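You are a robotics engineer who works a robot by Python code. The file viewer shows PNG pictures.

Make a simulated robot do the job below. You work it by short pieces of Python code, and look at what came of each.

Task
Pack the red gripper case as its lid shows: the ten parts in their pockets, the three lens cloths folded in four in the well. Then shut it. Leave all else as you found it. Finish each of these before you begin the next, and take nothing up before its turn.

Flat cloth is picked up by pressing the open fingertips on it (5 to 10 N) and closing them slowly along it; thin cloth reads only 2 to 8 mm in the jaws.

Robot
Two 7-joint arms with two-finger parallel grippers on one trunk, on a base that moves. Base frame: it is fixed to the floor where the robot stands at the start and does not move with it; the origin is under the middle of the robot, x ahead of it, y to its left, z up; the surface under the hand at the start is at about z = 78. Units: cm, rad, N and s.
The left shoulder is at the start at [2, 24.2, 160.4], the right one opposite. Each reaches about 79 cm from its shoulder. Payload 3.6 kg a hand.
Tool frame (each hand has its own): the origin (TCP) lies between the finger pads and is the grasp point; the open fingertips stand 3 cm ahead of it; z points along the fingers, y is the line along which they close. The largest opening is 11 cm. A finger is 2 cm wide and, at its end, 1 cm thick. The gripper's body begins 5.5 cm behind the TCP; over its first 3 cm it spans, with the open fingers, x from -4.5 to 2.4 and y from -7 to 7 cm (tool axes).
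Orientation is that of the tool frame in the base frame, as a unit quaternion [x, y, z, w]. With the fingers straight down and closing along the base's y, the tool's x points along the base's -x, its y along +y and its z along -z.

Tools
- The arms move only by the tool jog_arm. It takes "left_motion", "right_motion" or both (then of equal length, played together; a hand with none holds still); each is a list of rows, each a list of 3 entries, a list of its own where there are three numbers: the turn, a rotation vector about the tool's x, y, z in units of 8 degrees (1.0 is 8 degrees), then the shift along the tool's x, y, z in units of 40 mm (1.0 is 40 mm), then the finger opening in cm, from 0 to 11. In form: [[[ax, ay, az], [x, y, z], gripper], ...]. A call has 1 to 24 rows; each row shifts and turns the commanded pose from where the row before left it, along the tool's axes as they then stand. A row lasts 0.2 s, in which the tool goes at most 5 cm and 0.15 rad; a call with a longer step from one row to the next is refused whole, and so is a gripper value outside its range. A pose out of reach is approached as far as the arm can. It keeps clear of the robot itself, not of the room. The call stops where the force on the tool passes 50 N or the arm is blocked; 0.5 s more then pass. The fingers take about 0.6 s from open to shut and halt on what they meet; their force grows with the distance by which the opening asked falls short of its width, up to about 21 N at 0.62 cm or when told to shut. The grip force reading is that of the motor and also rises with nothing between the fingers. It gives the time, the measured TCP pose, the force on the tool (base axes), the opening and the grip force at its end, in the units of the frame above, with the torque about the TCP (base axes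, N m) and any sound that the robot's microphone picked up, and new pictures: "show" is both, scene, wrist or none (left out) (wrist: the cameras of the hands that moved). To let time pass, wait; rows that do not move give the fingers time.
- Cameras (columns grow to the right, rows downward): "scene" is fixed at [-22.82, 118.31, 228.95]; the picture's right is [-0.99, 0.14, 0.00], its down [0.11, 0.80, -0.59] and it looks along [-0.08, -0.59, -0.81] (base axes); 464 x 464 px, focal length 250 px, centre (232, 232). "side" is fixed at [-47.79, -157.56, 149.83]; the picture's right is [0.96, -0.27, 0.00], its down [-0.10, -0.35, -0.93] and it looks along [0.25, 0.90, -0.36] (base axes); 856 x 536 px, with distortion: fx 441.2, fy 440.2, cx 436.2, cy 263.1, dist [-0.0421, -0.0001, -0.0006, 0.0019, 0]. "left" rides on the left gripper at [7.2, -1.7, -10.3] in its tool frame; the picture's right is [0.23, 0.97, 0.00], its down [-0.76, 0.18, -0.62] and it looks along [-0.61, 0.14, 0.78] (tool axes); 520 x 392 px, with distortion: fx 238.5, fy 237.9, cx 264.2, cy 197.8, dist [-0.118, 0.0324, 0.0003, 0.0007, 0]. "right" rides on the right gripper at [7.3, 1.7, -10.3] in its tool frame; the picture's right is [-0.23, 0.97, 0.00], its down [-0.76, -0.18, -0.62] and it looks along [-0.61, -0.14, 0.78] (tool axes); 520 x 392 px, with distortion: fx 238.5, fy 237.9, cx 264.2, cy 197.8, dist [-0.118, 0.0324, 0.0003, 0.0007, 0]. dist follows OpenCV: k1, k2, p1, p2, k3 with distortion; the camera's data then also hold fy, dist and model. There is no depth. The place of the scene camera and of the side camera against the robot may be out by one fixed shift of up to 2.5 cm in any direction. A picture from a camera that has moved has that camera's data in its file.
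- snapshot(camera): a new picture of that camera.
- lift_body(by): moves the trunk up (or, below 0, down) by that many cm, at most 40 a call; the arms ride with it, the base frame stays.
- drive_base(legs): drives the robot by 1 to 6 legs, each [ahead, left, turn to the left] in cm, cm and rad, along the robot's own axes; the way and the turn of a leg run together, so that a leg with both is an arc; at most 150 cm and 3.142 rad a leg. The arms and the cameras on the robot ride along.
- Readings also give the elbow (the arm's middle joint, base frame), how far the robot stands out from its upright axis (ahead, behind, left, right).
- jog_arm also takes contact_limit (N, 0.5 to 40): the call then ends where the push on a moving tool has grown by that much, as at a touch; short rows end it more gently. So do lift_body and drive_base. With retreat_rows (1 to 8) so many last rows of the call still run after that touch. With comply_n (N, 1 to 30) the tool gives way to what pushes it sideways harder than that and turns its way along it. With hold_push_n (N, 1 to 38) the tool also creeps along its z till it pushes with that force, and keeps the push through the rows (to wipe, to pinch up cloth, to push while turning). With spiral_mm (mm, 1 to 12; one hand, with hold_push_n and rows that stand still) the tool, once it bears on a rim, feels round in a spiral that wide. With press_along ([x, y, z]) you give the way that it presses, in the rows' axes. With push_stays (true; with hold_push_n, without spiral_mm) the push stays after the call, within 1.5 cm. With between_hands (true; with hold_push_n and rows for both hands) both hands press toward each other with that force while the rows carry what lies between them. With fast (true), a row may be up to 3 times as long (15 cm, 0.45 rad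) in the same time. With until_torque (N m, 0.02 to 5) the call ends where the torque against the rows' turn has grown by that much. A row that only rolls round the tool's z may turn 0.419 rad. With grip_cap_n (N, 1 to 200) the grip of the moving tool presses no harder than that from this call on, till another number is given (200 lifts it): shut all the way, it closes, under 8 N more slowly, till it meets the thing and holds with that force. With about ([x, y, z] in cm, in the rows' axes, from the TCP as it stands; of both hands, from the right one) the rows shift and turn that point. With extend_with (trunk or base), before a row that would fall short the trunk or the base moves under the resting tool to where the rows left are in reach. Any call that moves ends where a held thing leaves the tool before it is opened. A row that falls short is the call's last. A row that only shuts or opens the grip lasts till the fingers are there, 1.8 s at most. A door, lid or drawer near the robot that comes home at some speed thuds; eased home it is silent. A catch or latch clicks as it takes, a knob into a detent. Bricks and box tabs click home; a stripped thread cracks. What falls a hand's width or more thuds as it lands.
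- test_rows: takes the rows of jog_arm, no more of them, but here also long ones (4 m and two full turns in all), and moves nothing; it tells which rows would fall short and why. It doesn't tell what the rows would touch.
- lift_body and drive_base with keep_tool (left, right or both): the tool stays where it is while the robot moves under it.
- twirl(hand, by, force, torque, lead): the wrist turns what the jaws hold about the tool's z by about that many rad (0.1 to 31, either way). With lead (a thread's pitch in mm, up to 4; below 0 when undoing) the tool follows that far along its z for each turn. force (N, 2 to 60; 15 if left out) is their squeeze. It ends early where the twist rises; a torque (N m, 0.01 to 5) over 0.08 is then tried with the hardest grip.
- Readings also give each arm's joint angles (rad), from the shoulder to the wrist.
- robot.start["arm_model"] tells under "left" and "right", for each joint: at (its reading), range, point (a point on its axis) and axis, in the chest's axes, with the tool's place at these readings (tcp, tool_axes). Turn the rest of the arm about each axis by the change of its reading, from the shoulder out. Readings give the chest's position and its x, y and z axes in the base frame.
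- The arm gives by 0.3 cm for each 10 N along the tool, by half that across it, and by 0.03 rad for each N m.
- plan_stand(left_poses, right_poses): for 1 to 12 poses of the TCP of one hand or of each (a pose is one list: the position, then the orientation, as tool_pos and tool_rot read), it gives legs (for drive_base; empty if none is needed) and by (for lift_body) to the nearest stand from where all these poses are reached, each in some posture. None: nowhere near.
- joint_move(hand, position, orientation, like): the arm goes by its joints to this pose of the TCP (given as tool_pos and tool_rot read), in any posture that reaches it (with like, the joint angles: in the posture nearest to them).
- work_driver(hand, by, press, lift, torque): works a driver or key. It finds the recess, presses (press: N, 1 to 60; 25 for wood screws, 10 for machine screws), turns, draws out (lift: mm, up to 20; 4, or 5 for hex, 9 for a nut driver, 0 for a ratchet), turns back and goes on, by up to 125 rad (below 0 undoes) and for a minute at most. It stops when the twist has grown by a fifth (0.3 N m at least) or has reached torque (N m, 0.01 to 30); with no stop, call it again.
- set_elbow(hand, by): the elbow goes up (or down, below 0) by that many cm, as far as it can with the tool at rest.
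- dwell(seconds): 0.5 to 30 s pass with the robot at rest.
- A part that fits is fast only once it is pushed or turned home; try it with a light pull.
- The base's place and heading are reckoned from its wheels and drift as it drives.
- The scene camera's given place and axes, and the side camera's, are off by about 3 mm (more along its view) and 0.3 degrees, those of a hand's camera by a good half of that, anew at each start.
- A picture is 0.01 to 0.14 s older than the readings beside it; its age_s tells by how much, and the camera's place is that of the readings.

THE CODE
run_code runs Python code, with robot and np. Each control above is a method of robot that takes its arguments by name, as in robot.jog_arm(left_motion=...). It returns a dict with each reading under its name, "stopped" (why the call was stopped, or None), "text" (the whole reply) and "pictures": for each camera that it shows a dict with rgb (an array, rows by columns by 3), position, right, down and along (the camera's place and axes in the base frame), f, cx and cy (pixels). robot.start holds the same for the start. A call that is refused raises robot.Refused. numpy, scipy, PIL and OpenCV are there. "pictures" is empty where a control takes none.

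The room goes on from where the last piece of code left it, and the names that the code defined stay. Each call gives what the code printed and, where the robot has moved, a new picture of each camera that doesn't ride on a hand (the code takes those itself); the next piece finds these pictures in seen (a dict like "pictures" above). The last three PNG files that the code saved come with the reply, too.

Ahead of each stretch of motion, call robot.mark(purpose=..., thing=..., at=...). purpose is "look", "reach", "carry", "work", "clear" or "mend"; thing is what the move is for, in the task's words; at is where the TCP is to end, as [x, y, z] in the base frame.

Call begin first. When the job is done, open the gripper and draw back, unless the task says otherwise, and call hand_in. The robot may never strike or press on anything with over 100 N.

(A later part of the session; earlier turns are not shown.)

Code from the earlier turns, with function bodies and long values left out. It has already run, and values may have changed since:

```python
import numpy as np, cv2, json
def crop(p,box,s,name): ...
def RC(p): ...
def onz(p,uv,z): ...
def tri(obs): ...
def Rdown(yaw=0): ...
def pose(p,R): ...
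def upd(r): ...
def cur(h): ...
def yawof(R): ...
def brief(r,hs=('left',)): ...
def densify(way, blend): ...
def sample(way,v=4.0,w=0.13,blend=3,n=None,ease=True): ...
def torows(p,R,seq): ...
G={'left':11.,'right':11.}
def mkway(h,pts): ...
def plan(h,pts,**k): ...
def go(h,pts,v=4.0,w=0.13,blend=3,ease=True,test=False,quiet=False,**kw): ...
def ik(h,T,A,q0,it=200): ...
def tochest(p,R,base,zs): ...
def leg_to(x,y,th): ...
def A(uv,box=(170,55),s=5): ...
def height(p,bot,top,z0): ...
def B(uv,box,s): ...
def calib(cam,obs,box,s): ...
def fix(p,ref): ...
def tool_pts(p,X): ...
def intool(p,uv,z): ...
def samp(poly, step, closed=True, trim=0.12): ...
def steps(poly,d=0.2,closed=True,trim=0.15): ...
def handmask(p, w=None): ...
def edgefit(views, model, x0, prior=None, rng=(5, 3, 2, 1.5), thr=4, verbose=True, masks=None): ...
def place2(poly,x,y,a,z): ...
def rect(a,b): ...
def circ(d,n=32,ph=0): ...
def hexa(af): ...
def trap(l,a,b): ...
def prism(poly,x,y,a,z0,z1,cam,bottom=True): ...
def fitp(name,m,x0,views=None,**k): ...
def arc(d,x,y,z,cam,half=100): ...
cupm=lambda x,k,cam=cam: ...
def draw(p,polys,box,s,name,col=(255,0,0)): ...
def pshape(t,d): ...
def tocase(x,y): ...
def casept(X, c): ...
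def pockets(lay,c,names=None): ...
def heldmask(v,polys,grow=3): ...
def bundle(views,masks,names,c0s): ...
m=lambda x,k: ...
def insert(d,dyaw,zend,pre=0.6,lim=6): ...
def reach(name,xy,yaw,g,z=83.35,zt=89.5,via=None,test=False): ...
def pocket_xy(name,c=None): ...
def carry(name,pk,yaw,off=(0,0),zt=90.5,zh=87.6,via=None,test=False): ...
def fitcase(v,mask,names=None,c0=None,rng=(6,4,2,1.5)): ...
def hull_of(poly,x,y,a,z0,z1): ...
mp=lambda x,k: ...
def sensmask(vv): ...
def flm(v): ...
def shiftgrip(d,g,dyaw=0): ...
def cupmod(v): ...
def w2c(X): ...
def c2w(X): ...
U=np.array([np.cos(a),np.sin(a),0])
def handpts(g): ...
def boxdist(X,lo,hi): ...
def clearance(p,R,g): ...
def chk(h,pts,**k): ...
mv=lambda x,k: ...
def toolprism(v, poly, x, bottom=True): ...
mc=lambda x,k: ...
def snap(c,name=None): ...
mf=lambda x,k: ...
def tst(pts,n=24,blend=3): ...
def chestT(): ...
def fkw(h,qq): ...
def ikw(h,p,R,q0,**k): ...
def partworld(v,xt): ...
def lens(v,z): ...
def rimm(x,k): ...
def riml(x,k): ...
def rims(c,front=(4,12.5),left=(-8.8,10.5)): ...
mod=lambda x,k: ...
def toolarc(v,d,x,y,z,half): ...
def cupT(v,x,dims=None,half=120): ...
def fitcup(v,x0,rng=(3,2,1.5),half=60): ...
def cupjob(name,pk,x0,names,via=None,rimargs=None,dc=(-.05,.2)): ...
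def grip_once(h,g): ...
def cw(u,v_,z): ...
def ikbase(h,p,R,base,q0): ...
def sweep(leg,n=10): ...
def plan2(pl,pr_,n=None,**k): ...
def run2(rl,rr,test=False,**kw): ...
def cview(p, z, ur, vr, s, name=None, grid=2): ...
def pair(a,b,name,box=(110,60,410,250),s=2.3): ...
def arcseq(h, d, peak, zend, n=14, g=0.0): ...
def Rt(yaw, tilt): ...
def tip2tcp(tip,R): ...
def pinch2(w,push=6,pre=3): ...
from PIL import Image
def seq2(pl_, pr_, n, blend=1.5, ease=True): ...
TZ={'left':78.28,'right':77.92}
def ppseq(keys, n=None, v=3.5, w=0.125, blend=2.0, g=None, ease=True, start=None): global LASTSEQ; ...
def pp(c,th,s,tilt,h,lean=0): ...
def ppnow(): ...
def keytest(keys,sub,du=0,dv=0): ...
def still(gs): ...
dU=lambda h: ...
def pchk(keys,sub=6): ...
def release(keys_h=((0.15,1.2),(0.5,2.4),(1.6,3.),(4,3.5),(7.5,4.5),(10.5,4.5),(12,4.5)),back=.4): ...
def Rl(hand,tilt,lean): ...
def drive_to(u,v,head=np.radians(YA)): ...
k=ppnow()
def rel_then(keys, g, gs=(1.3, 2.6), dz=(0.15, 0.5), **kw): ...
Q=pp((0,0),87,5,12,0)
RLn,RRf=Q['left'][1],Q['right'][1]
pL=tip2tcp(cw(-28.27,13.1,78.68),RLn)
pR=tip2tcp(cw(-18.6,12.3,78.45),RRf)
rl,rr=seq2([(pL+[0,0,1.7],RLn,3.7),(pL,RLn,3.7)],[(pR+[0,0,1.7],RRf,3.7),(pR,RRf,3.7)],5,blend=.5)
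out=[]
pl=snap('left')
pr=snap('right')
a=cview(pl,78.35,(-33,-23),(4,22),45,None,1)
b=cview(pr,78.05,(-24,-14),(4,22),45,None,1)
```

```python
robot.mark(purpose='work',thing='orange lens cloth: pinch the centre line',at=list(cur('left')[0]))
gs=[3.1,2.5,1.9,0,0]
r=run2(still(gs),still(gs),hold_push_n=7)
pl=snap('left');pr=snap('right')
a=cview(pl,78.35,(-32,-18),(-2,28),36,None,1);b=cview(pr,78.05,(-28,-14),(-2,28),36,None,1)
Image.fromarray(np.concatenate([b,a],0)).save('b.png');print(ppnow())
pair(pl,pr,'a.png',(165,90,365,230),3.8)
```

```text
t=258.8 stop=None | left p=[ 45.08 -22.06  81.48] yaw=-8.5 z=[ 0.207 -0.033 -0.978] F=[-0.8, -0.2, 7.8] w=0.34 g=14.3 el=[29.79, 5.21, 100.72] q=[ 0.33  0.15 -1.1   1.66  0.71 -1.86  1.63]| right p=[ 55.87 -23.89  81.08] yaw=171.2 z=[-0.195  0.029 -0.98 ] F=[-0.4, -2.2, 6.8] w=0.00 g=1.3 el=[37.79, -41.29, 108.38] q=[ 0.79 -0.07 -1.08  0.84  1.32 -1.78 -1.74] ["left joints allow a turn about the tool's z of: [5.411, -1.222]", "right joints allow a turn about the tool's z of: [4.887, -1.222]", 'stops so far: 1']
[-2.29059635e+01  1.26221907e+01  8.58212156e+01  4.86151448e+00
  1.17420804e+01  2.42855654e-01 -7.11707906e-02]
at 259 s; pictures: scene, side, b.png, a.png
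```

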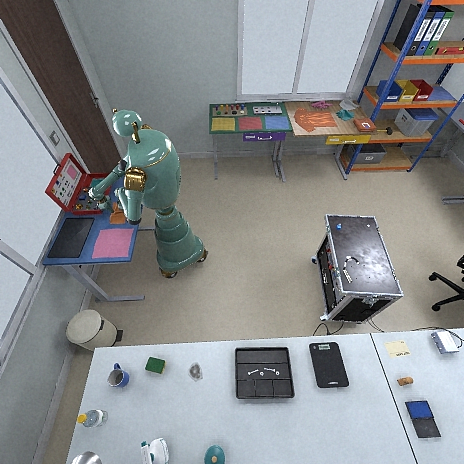

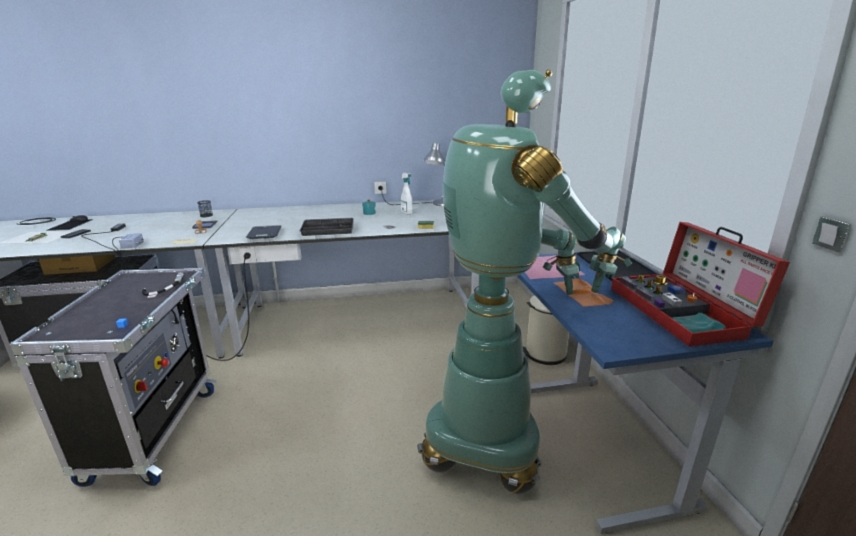

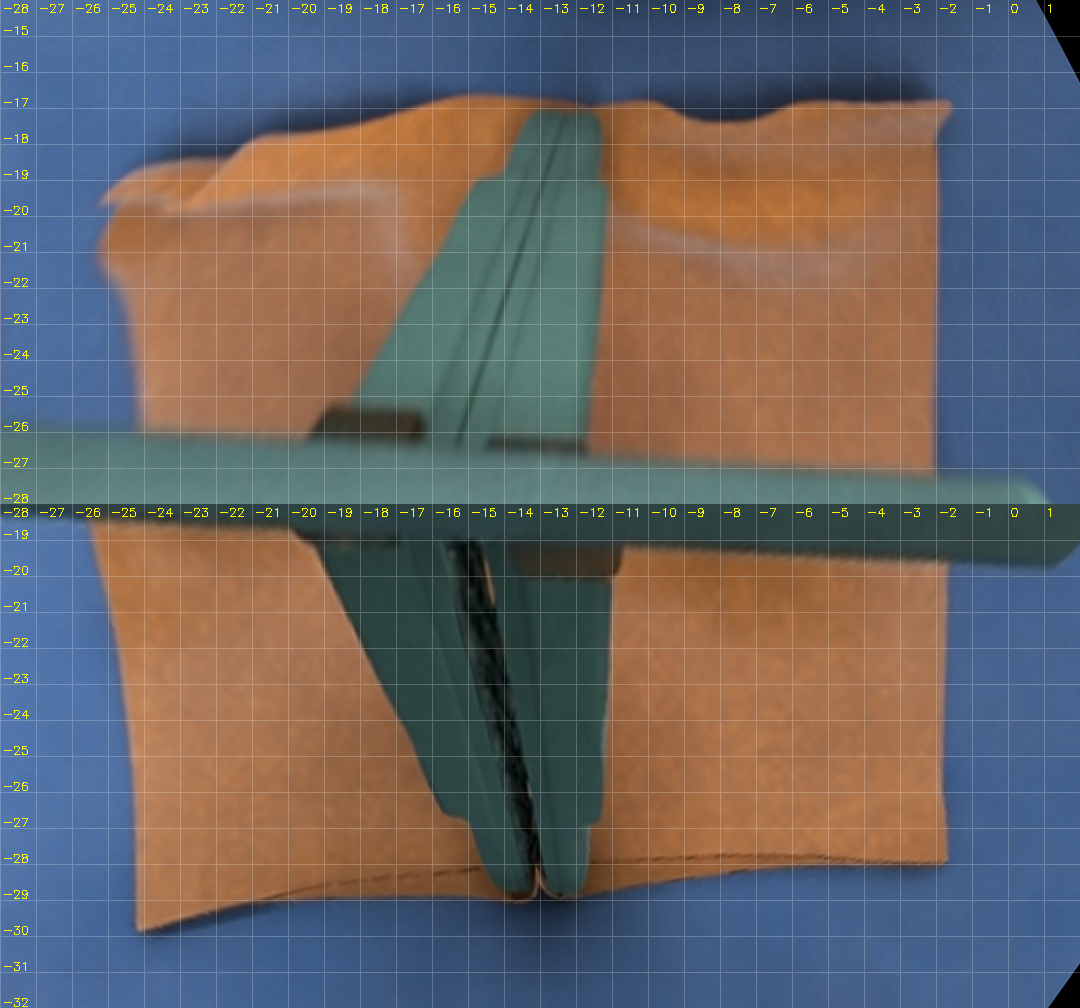

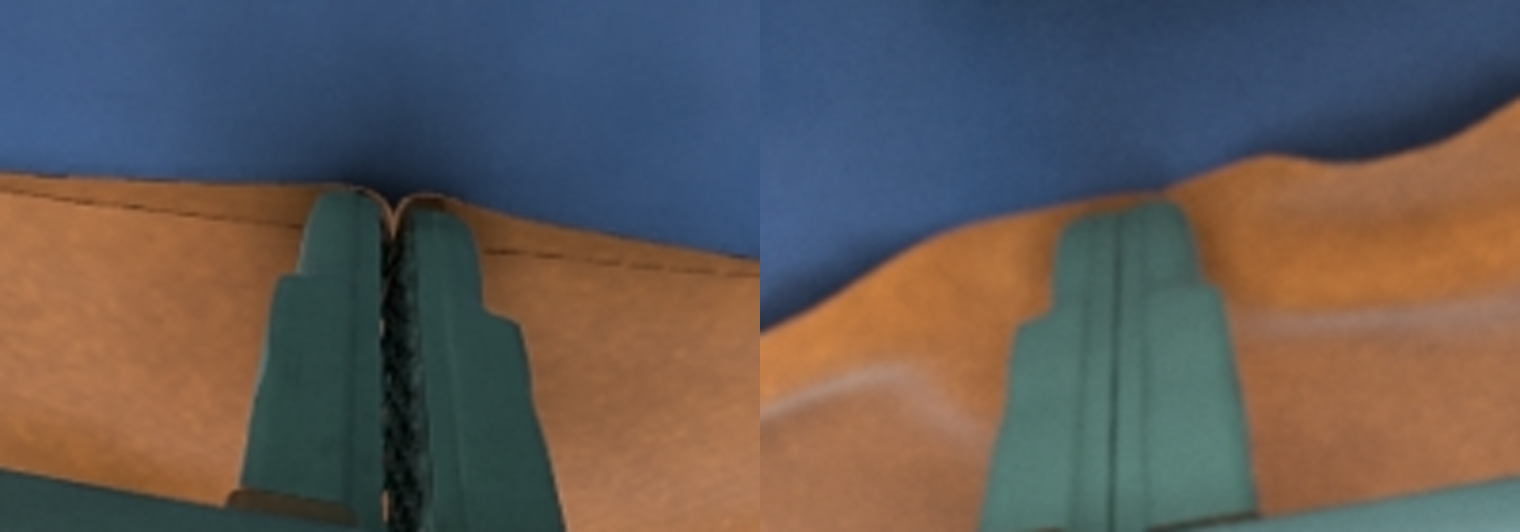

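```python
p,R=cur('right');Rn=pp((0,0),93,5,12,0)['right'][1]
pH=tip2tcp(cw(-19.2,14.2,78.15+2.4),Rn)
robot.mark(purpose='mend',thing='orange lens cloth: pinch the fold again',at=list(tip2tcp(cw(-19.2,14.2,78.15),Rn)))
rows=torows(p,R,[(p+[0,0,.8],R,0),(p+[0,0,1.8],R,1.5),((p+[0,0,2.4]+pH)/2,Rn,3),(pH,Rn,4.)])
print(robot.test_rows(right_motion=rows)['text'])
r=upd(robot.jog_arm(right_motion=rows));G['right']=4.;brief(r,('left','right'))
pl=snap('left');pr=snap('right')
a=cview(pl,78.35,(-32,-18),(-2,28),36,None,1);b=cview(pr,78.05,(-28,-14),(-2,28),36,None,1)
Image.fromarray(np.concatenate([b,a],0)).save('b.png');crop(pr,(60,40,480,260),3,'a.png');crop(snap('side'),(540,260,630,320),11,'c.png')
```

```text
every row is in reach
t=260.1 stop=None | left p=[ 45.09 -22.06  81.48] yaw=-8.5 z=[ 0.207 -0.037 -0.978] F=[-2.3, 0.0, 8.7] w=0.34 g=15.4 el=[29.79, 5.21, 100.72] q=[ 0.33  0.15 -1.1   1.66  0.72 -1.86  1.63]| right p=[ 54.84 -21.76  83.25] yaw=177.4 z=[-0.211  0.015 -0.977] F=[0.2, 0.0, 0.1] w=3.99 g=0.0 el=[37.79, -40.8, 108.51] q=[ 0.79 -0.09 -1.09  0.93  1.37 -1.9  -1.71] ["right joints allow a turn about the tool's z of: [4.538, -1.222]", 'stops so far: 1']
at 260 s; pictures: scene, side, b.png, a.png, c.png
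```

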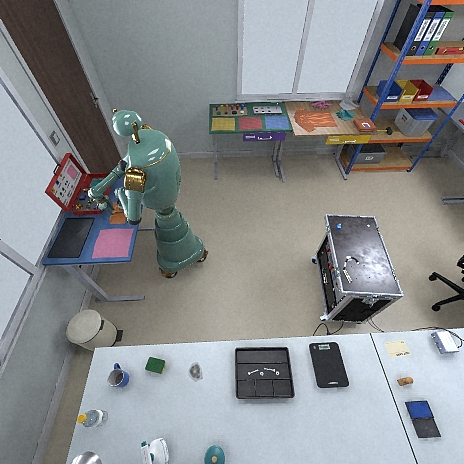

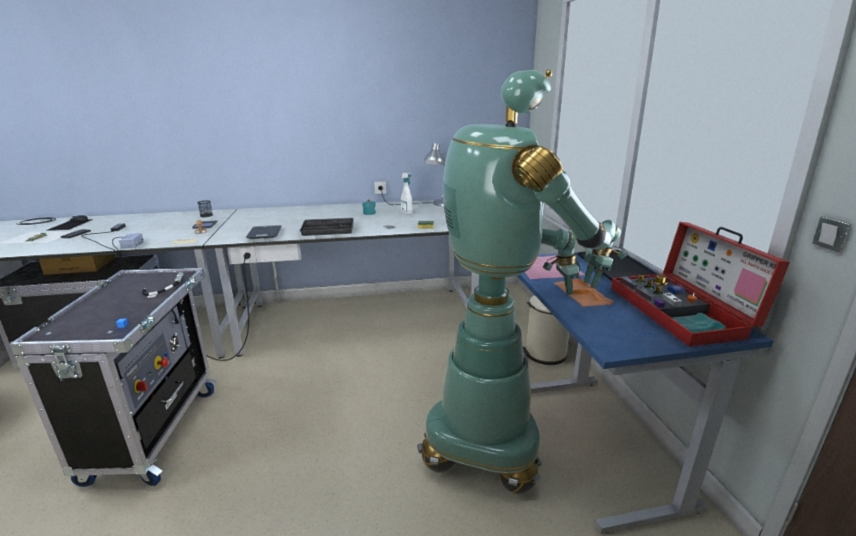

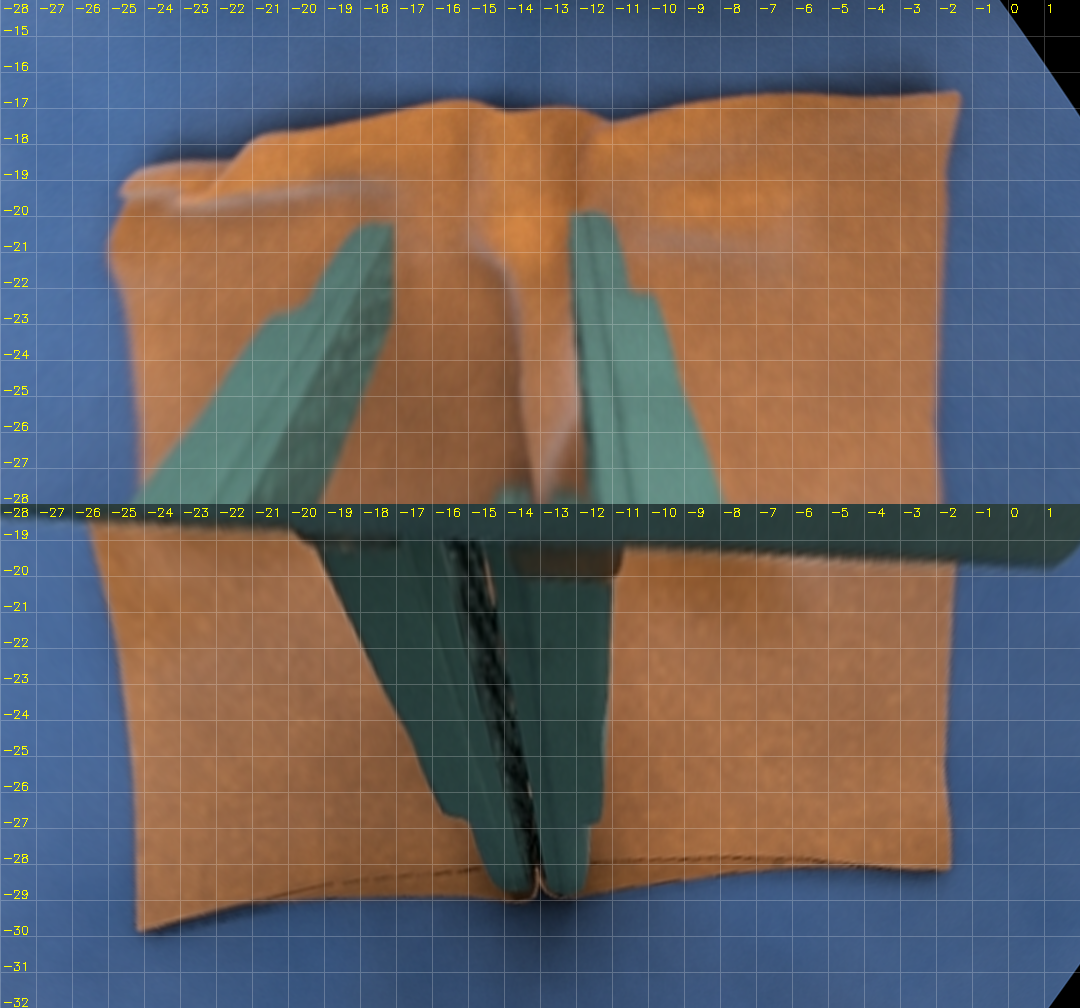

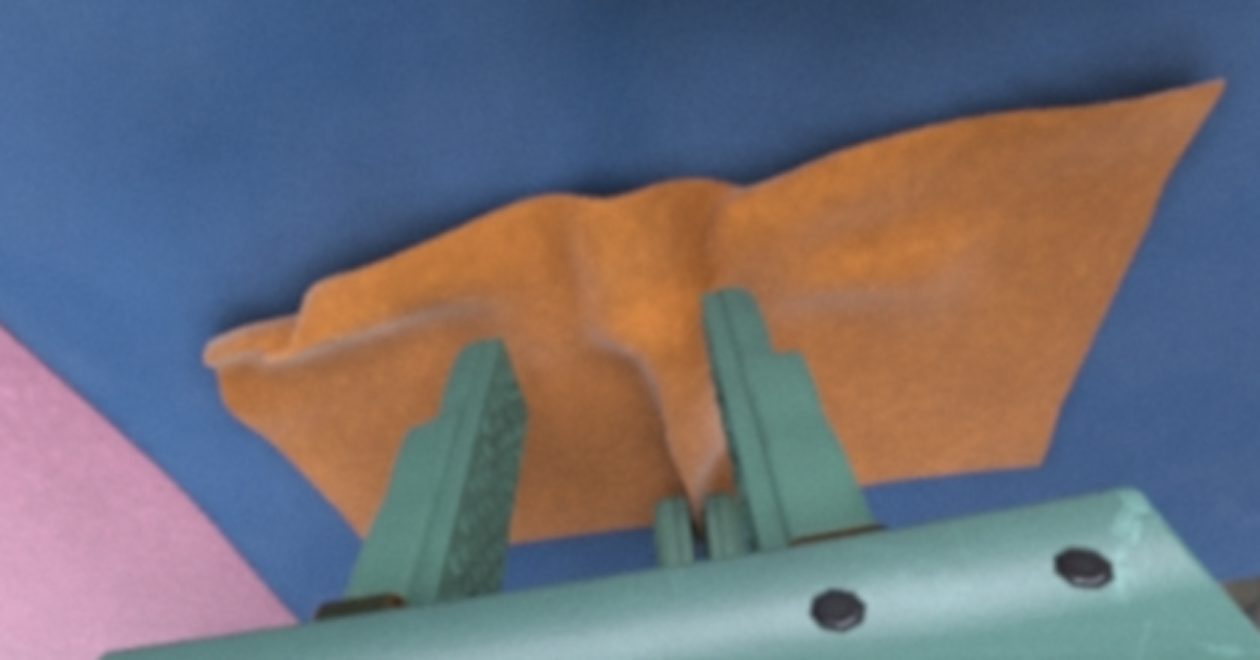

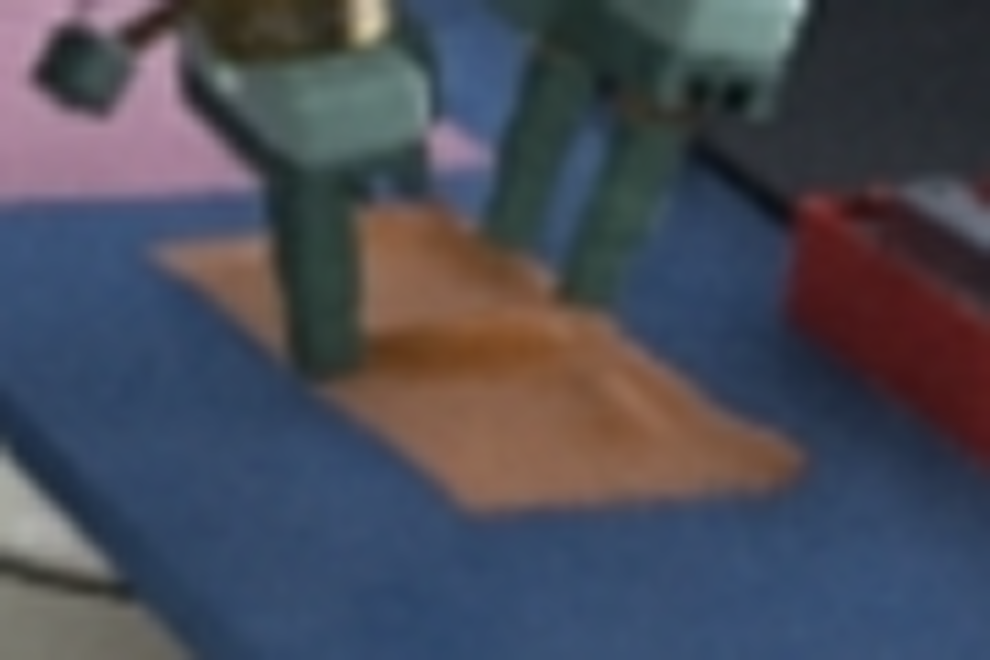

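```python
Rn=pp((0,0),90,5,14,0)['right'][1]
pR=tip2tcp(cw(-19.6,13.0,78.45),Rn)
pts=[(pR+[0,0,1.5],Rn,3.6),(pR,Rn,3.6)]
go('right',pts,v=1.2,blend=.5,test=True)
go('right',pts,v=1.2,blend=.5)
r=upd(robot.jog_arm(right_motion=still([3.6]*4),hold_push_n=5));brief(r,('right',))
pr=snap('right');b=cview(pr,78.05,(-28,-14),(-2,28),36,'b.png',1)
```

```text
4 rows: every row is in reach
t=261.1 stop=None | right p=[ 54.52 -22.96  81.29] yaw=174.7 z=[-0.245  0.021 -0.969] F=[0.3, 0.2, 0.1] w=3.61 g=0.0 el=[37.6, -40.68, 108.31] q=[ 0.78 -0.09 -1.08  0.84  1.36 -1.85 -1.75] ["right joints allow a turn about the tool's z of: [4.887, -1.222]", 'stops so far: 1']
t=262.1 stop=None | right p=[ 54.52 -22.96  81.11] yaw=174.8 z=[-0.244  0.019 -0.97 ] F=[0.8, -0.6, 6.0] w=3.61 g=0.5 el=[37.59, -40.49, 108.31] q=[ 0.78 -0.1  -1.08  0.83  1.35 -1.84 -1.76] ["right joints allow a turn about the tool's z of: [4.887, -1.222]", 'stops so far: 1']
at 262 s; pictures: scene, side, b.png
```

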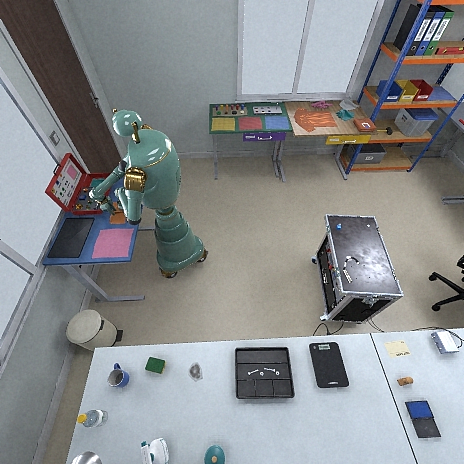

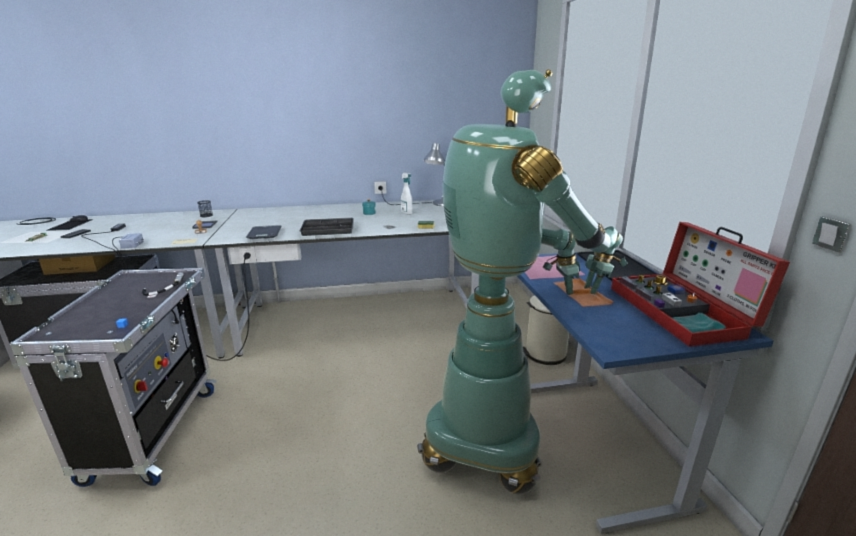

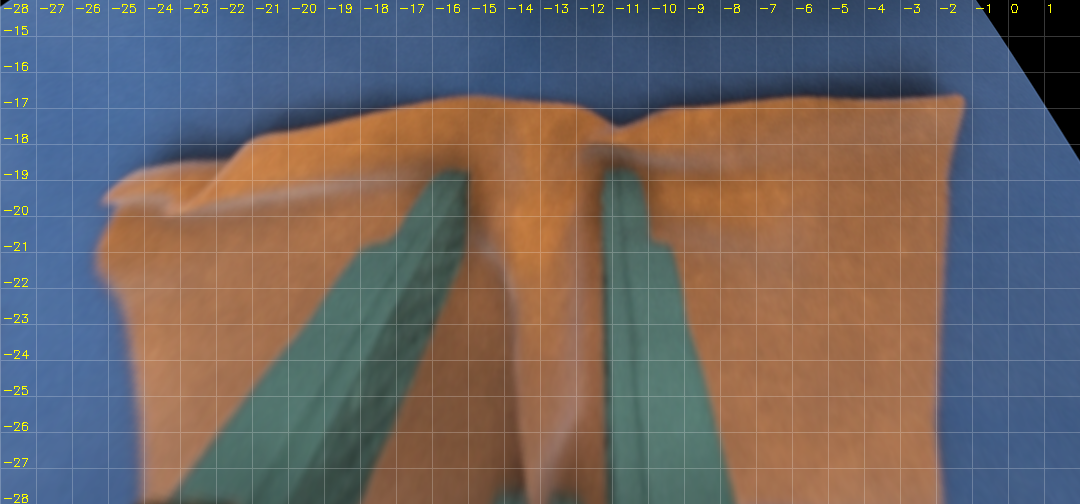

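```python
r=upd(robot.jog_arm(right_motion=still([2.8,2.,0,0]),hold_push_n=5));G['right']=0.;brief(r,('left','right'))
pl=snap('left');pr=snap('right')
a=cview(pl,78.35,(-32,-18),(-2,28),36,None,1);b=cview(pr,78.05,(-28,-14),(-2,28),36,None,1)
Image.fromarray(np.concatenate([b,a],0)).save('b.png');crop(pr,(60,40,480,260),3,'a.png');crop(snap('side'),(540,260,630,320),11,'c.png');print(ppnow())
```

```text
t=263.9 stop=None | left p=[ 45.08 -22.06  81.48] yaw=-8.5 z=[ 0.209 -0.035 -0.977] F=[-1.1, -0.2, 8.3] w=0.34 g=15.3 el=[29.8, 5.21, 100.69] q=[ 0.33  0.15 -1.1   1.66  0.71 -1.86  1.63]| right p=[ 54.52 -22.97  81.1 ] yaw=174.8 z=[-0.246  0.019 -0.969] F=[-0.9, -1.0, 6.5] w=0.72 g=13.7 el=[37.59, -40.49, 108.31] q=[ 0.78 -0.1  -1.08  0.83  1.35 -1.84 -1.76] ["right joints allow a turn about the tool's z of: [4.887, -1.222]", 'stops so far: 1']
[-23.69270924  12.98986994  90.27186471   4.05593896  13.21669
   0.27017743  -0.58052717]
at 264 s; pictures: scene, side, b.png, a.png, c.png
```

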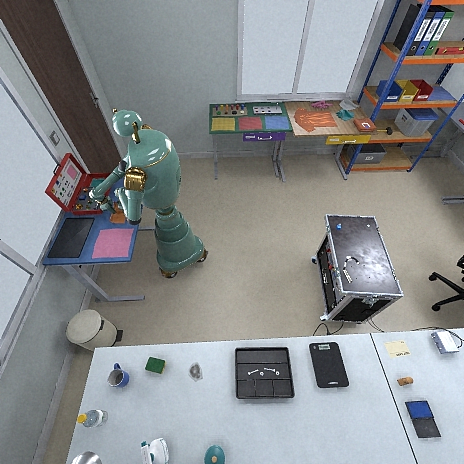

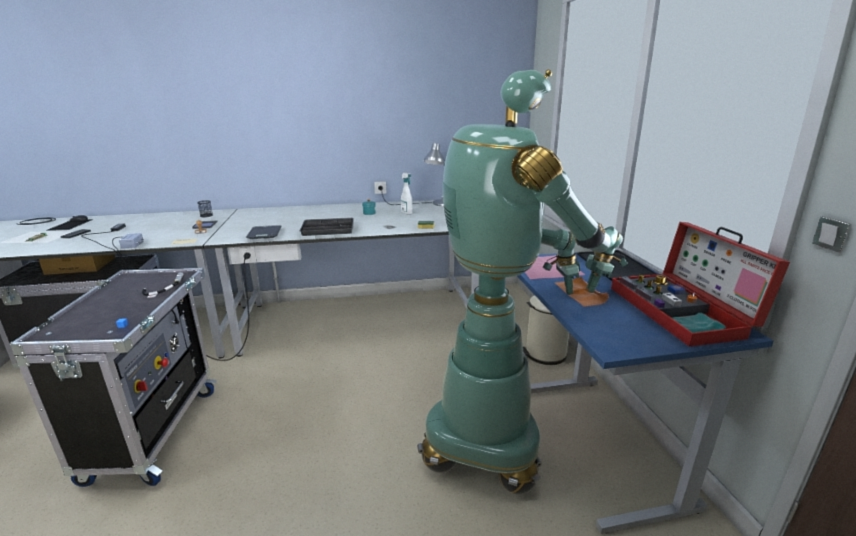

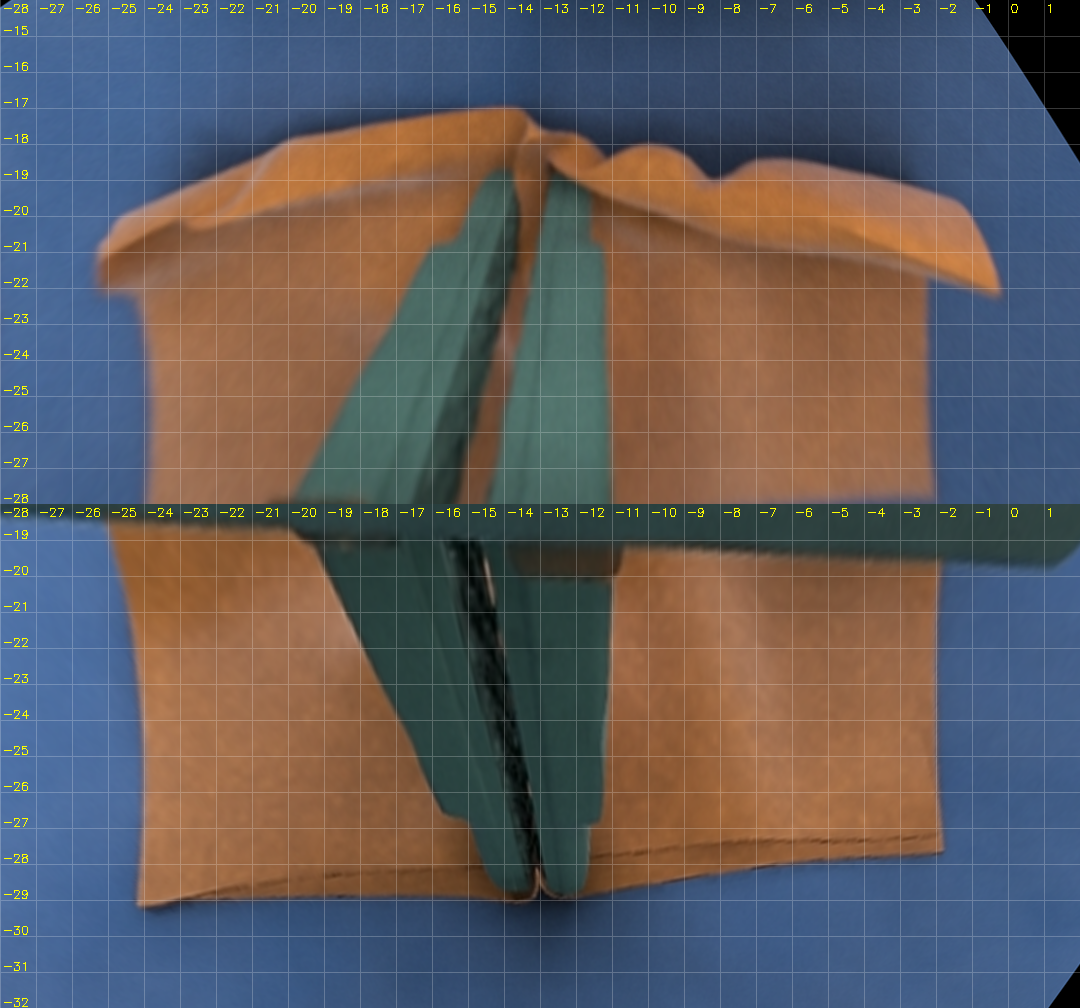

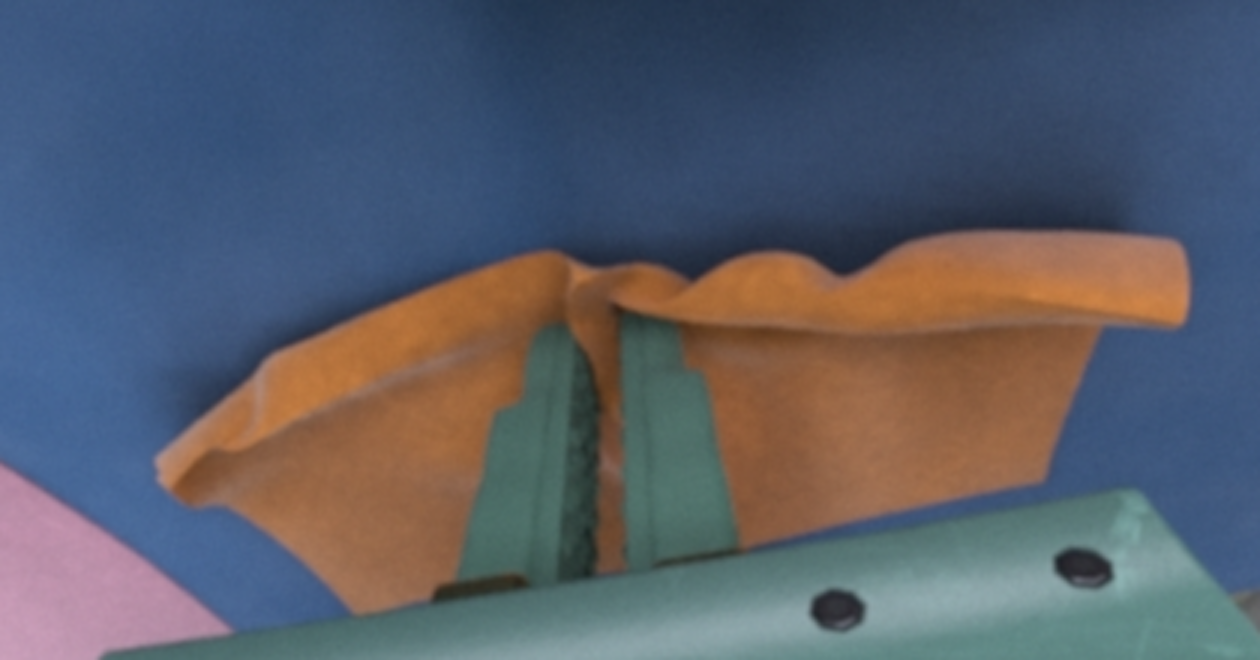

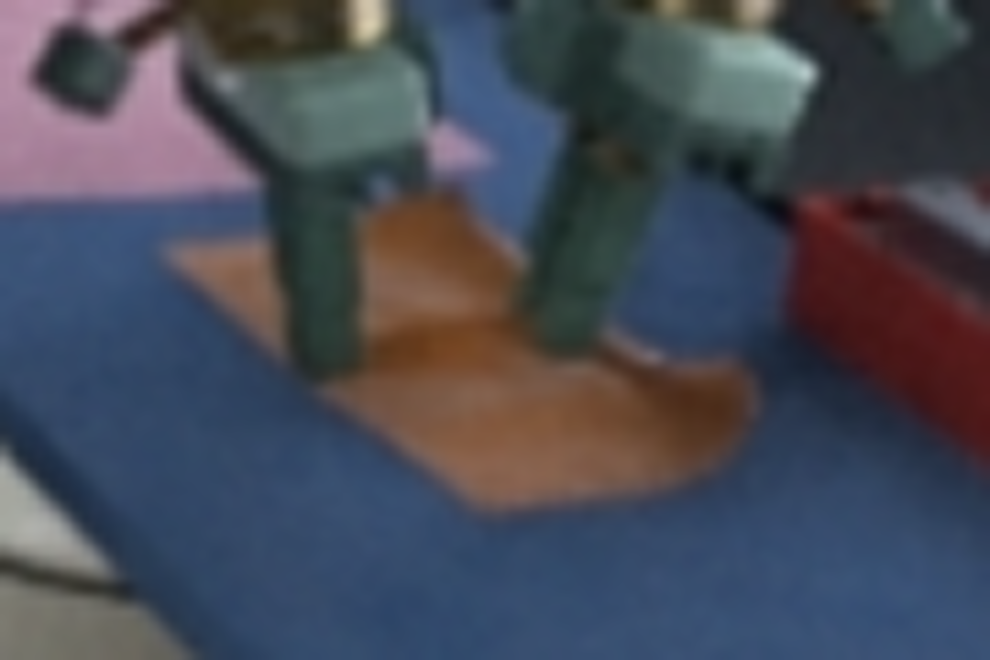

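```python
k=ppnow();s=k[3]-.04
rl,rr=ppseq([[k[0],k[1],k[2],s,k[4],11.5,k[6]],[k[0]+.5,k[1],70,s,k[4],14,0],[-22.5,12.3,0,s,k[4],14,0]],v=2.4,w=.135,g=[0,0,0],blend=2)
if run2(rl,rr,test=True):
    robot.mark(purpose='work',thing='orange lens cloth: second fold',at=list(pp((-22.5,12.3),0,s,k[4],14)['left'][0]))
    r=run2(rl,rr)
pl=snap('left');pr=snap('right')
pair(pl,pr,'a.png',(115,40,415,240),2.6);crop(snap('side'),(530,230,640,320),9,'c.png');print(ppnow())
```

```text
19 every row is in reach
t=268.2 stop=None | left p=[ 51.31 -18.58  94.96] yaw=-95.3 z=[-0.017 -0.226 -0.974] F=[-0.3, -0.1, 0.1] w=0.34 g=14.7 el=[36.99, 9.12, 104.71] q=[ 0.56  0.28 -0.84  1.88  1.51 -2.21  0.23]| right p=[ 50.41 -28.07  94.59] yaw=84.4 z=[ 0.027  0.231 -0.973] F=[0.7, 0.0, -0.1] w=0.23 g=3.6 el=[33.19, -55.29, 106.99] q=[ 0.67  0.39 -0.99  1.88  1.52 -2.02  0.23] ["left joints allow a turn about the tool's z of: [3.142, -2.793]", "right joints allow a turn about the tool's z of: [2.793, -3.142]", 'stops so far: 1']
[-22.49344996  12.324774     0.15387137   4.07848241  13.25405321
  13.75495507   0.25932894]
at 269 s; pictures: scene, side, a.png, c.png
```

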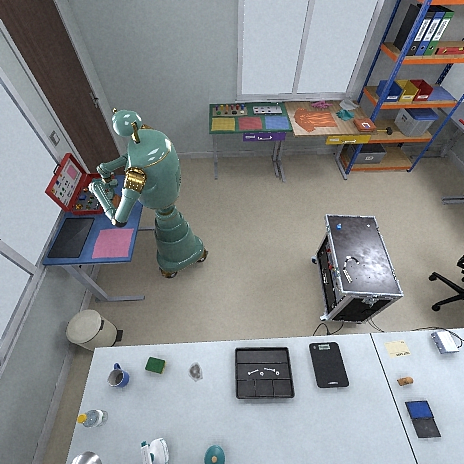

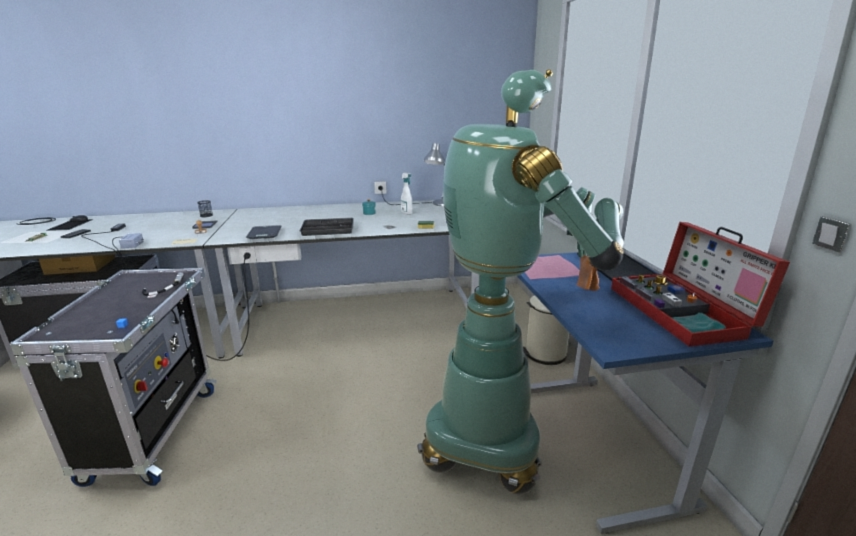

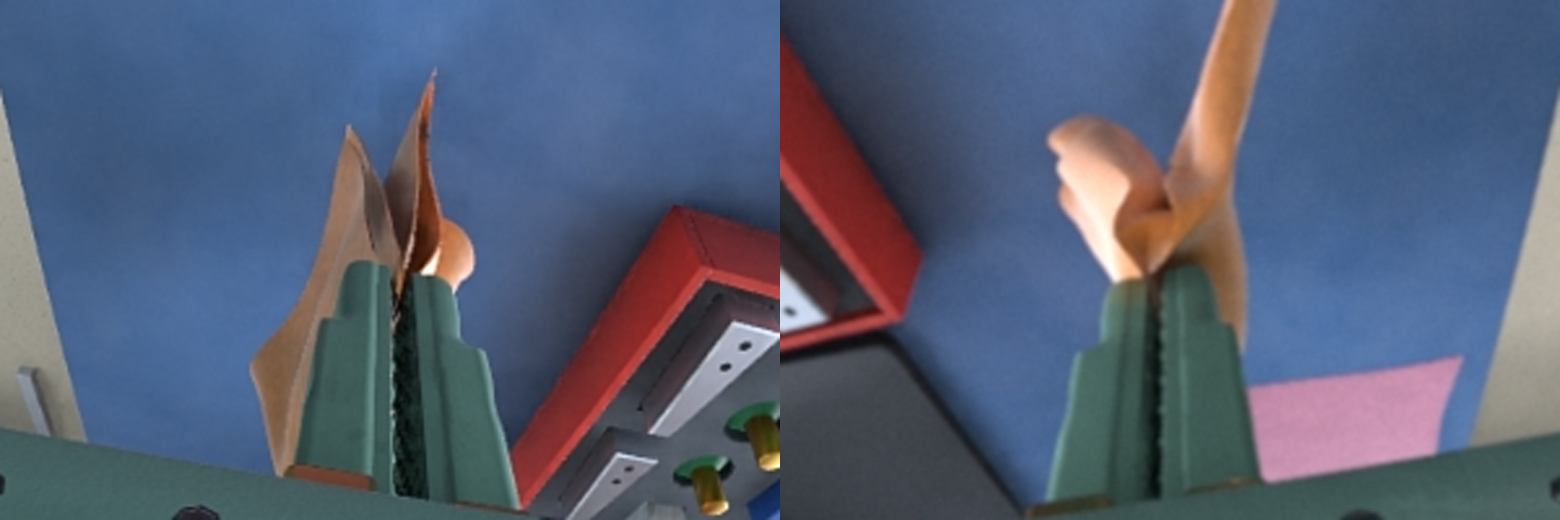

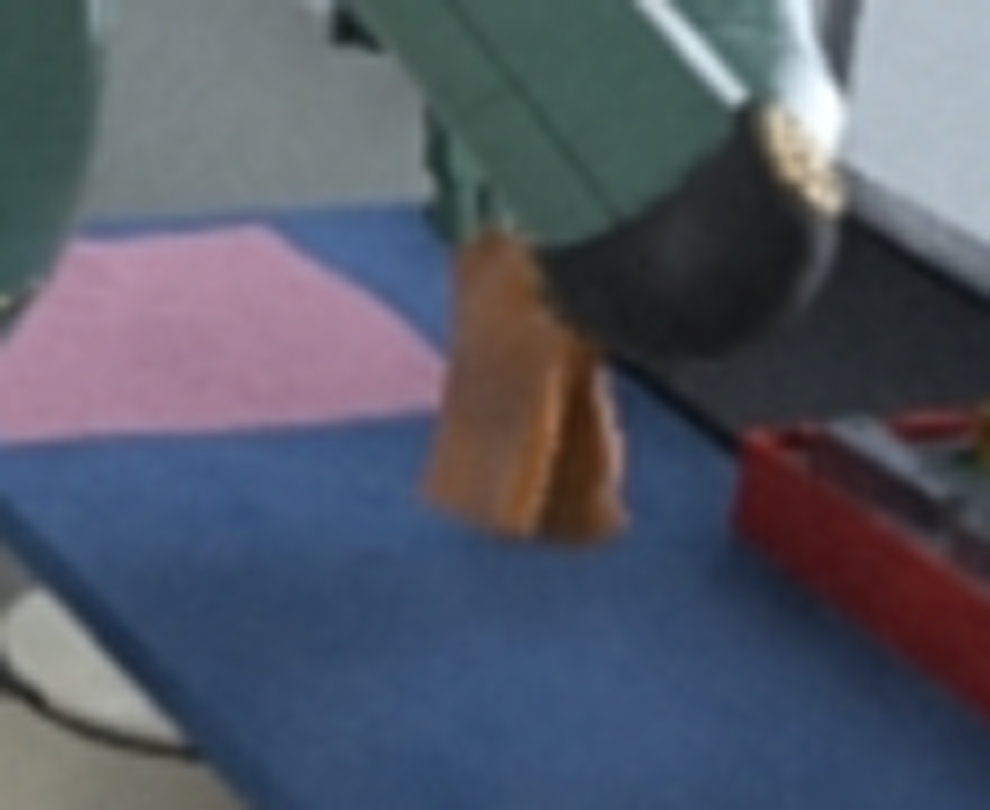

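```python
Image.fromarray(np.concatenate([pl['rgb'],pr['rgb']],1)).resize((1560,588),Image.LANCZOS).save('a.png')
sc=snap('scene'); crop(sc,(85,170,145,230),14,'b.png'); print(w2c(pr['position']),w2c(pl['position']))
```

```text
[-24.31317276  -1.7223463  102.8947906 ] [-24.38220677  26.51953391 103.42872599]
at 269 s; pictures: a.png, b.png
```

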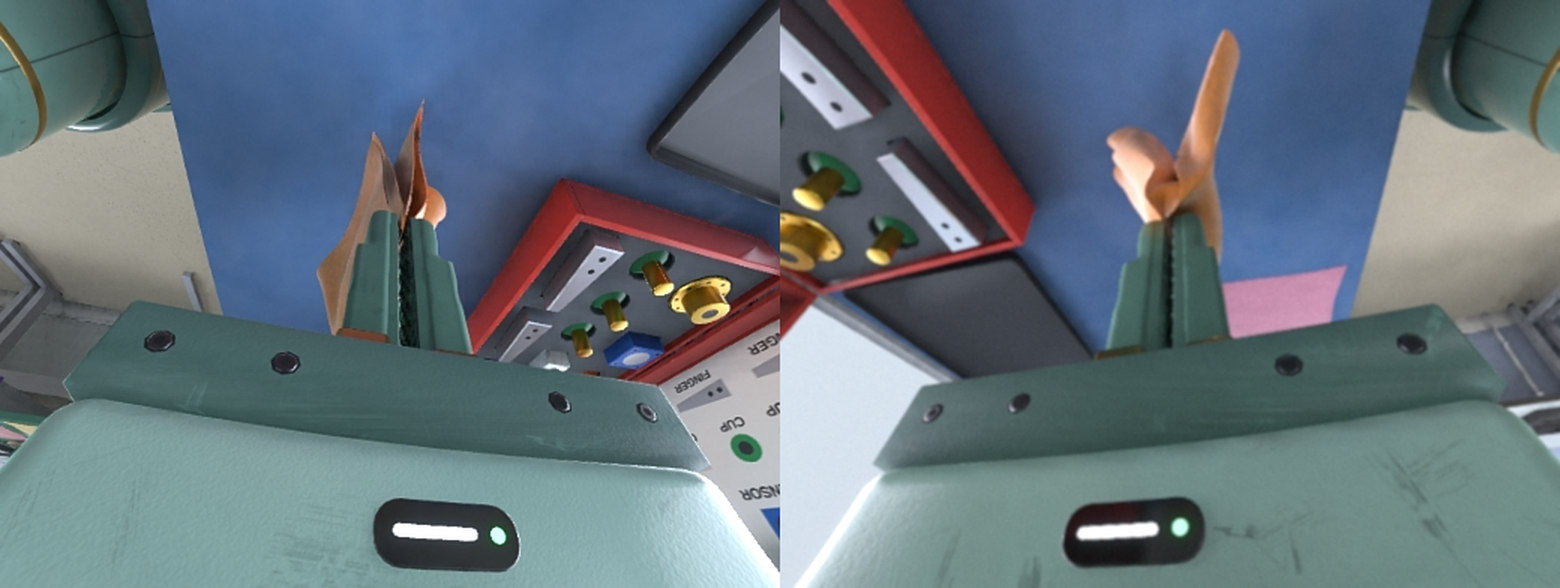

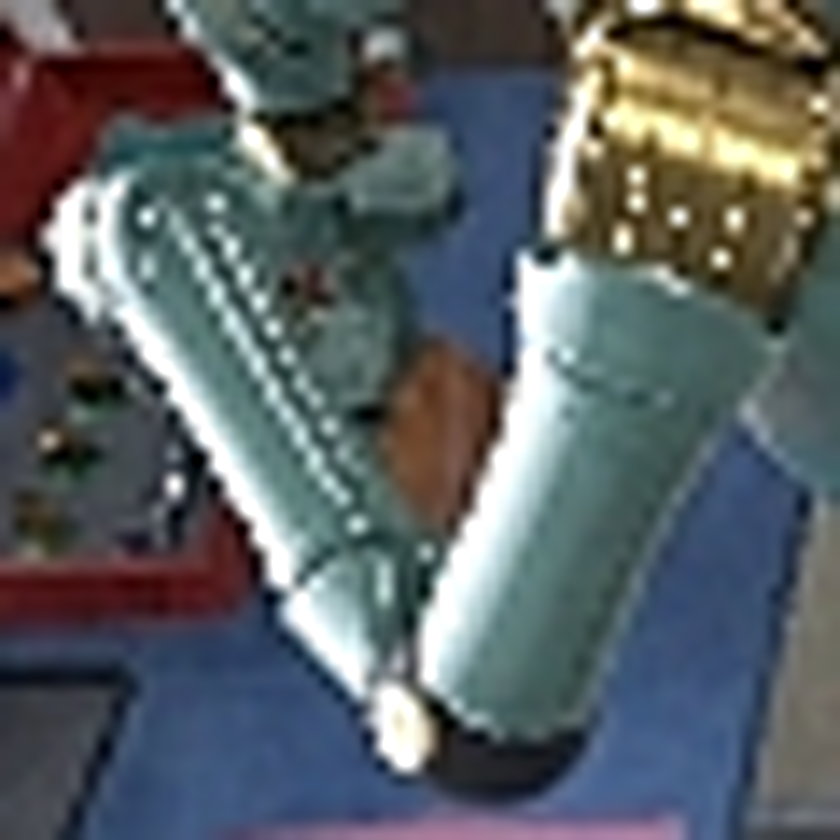

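```python
f=lambda x,y:np.array([x,y])/1.5-.17
X,e=tri([(pl,f(317,270)),(pr,f(1226-780,31))]);print('upper fold end',w2c(X),e)
X,e=tri([(pl,f(443,200)),(pr,f(1107-780,142))]);print('lower fold end',w2c(X),e)
for nm,uv in(('lower corners',f(424,100)),('upper corners',f(374,132))):
    print(nm,[np.round(w2c(onz(pl,uv,z))[0],1) for z in(80.5,81.5,82.5)])
print('lower fold silhouette',[np.round(w2c(onz(pr,f(1128-780,127),z))[0],1) for z in(81,83,85)])
```

```text
upper fold end [-26.71685069   3.51579998  83.34533739] [array([1.5, 0.2]), array([ 2.6, -0.5])]
lower fold end [-17.82403464   9.74051438  78.63789022] [array([-0.4, -0.2]), array([-0.5,  0.2])]
lower corners [array([-21.8,  17.9,  80.5]), array([-21.9,  18.3,  81.5]), array([-22. ,  18.6,  82.5])]
upper corners [array([-24.4,  15. ,  80.5]), array([-24.4,  15.5,  81.5]), array([-24.4,  16. ,  82.5])]
lower fold silhouette [array([-20.1,   8. ,  81. ]), array([-20.5,   7.1,  83. ]), array([-20.9,   6.2,  85. ])]
at 269 s; pictures: none, as the robot has not moved
```

```python
robot.mark(purpose='carry',thing='orange lens cloth',at=list(pp((5.5,-20),0,4.1,13,2.5,20)['left'][0]))
drive_to(-54.2,-19.3,-0.085)
pl=snap('left');pr=snap('right')
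Image.fromarray(np.concatenate([pl['rgb'],pr['rgb']],1)).resize((1560,588),Image.LANCZOS).save('a.png')
a=cview(pl,82.95,(-14,14),(-34,-8),27,None,2);b=cview(pr,82.7,(-14,14),(-34,-8),27,None,2)
Image.fromarray(np.concatenate([a,b],1)).save('b.png')
```

```text
[ 5.1180e+00 -3.1659e+01 -1.0000e-03] None [15.84, -51.28, -0.093] [-54.65882559 -18.89486928   0.        ] [-17.41802894 -19.02013987  -0.66388759   4.07523341  13.3280671
  13.71583923   0.16997698] ['stops so far: 1']
at 271 s; pictures: scene, side, a.png, b.png
```

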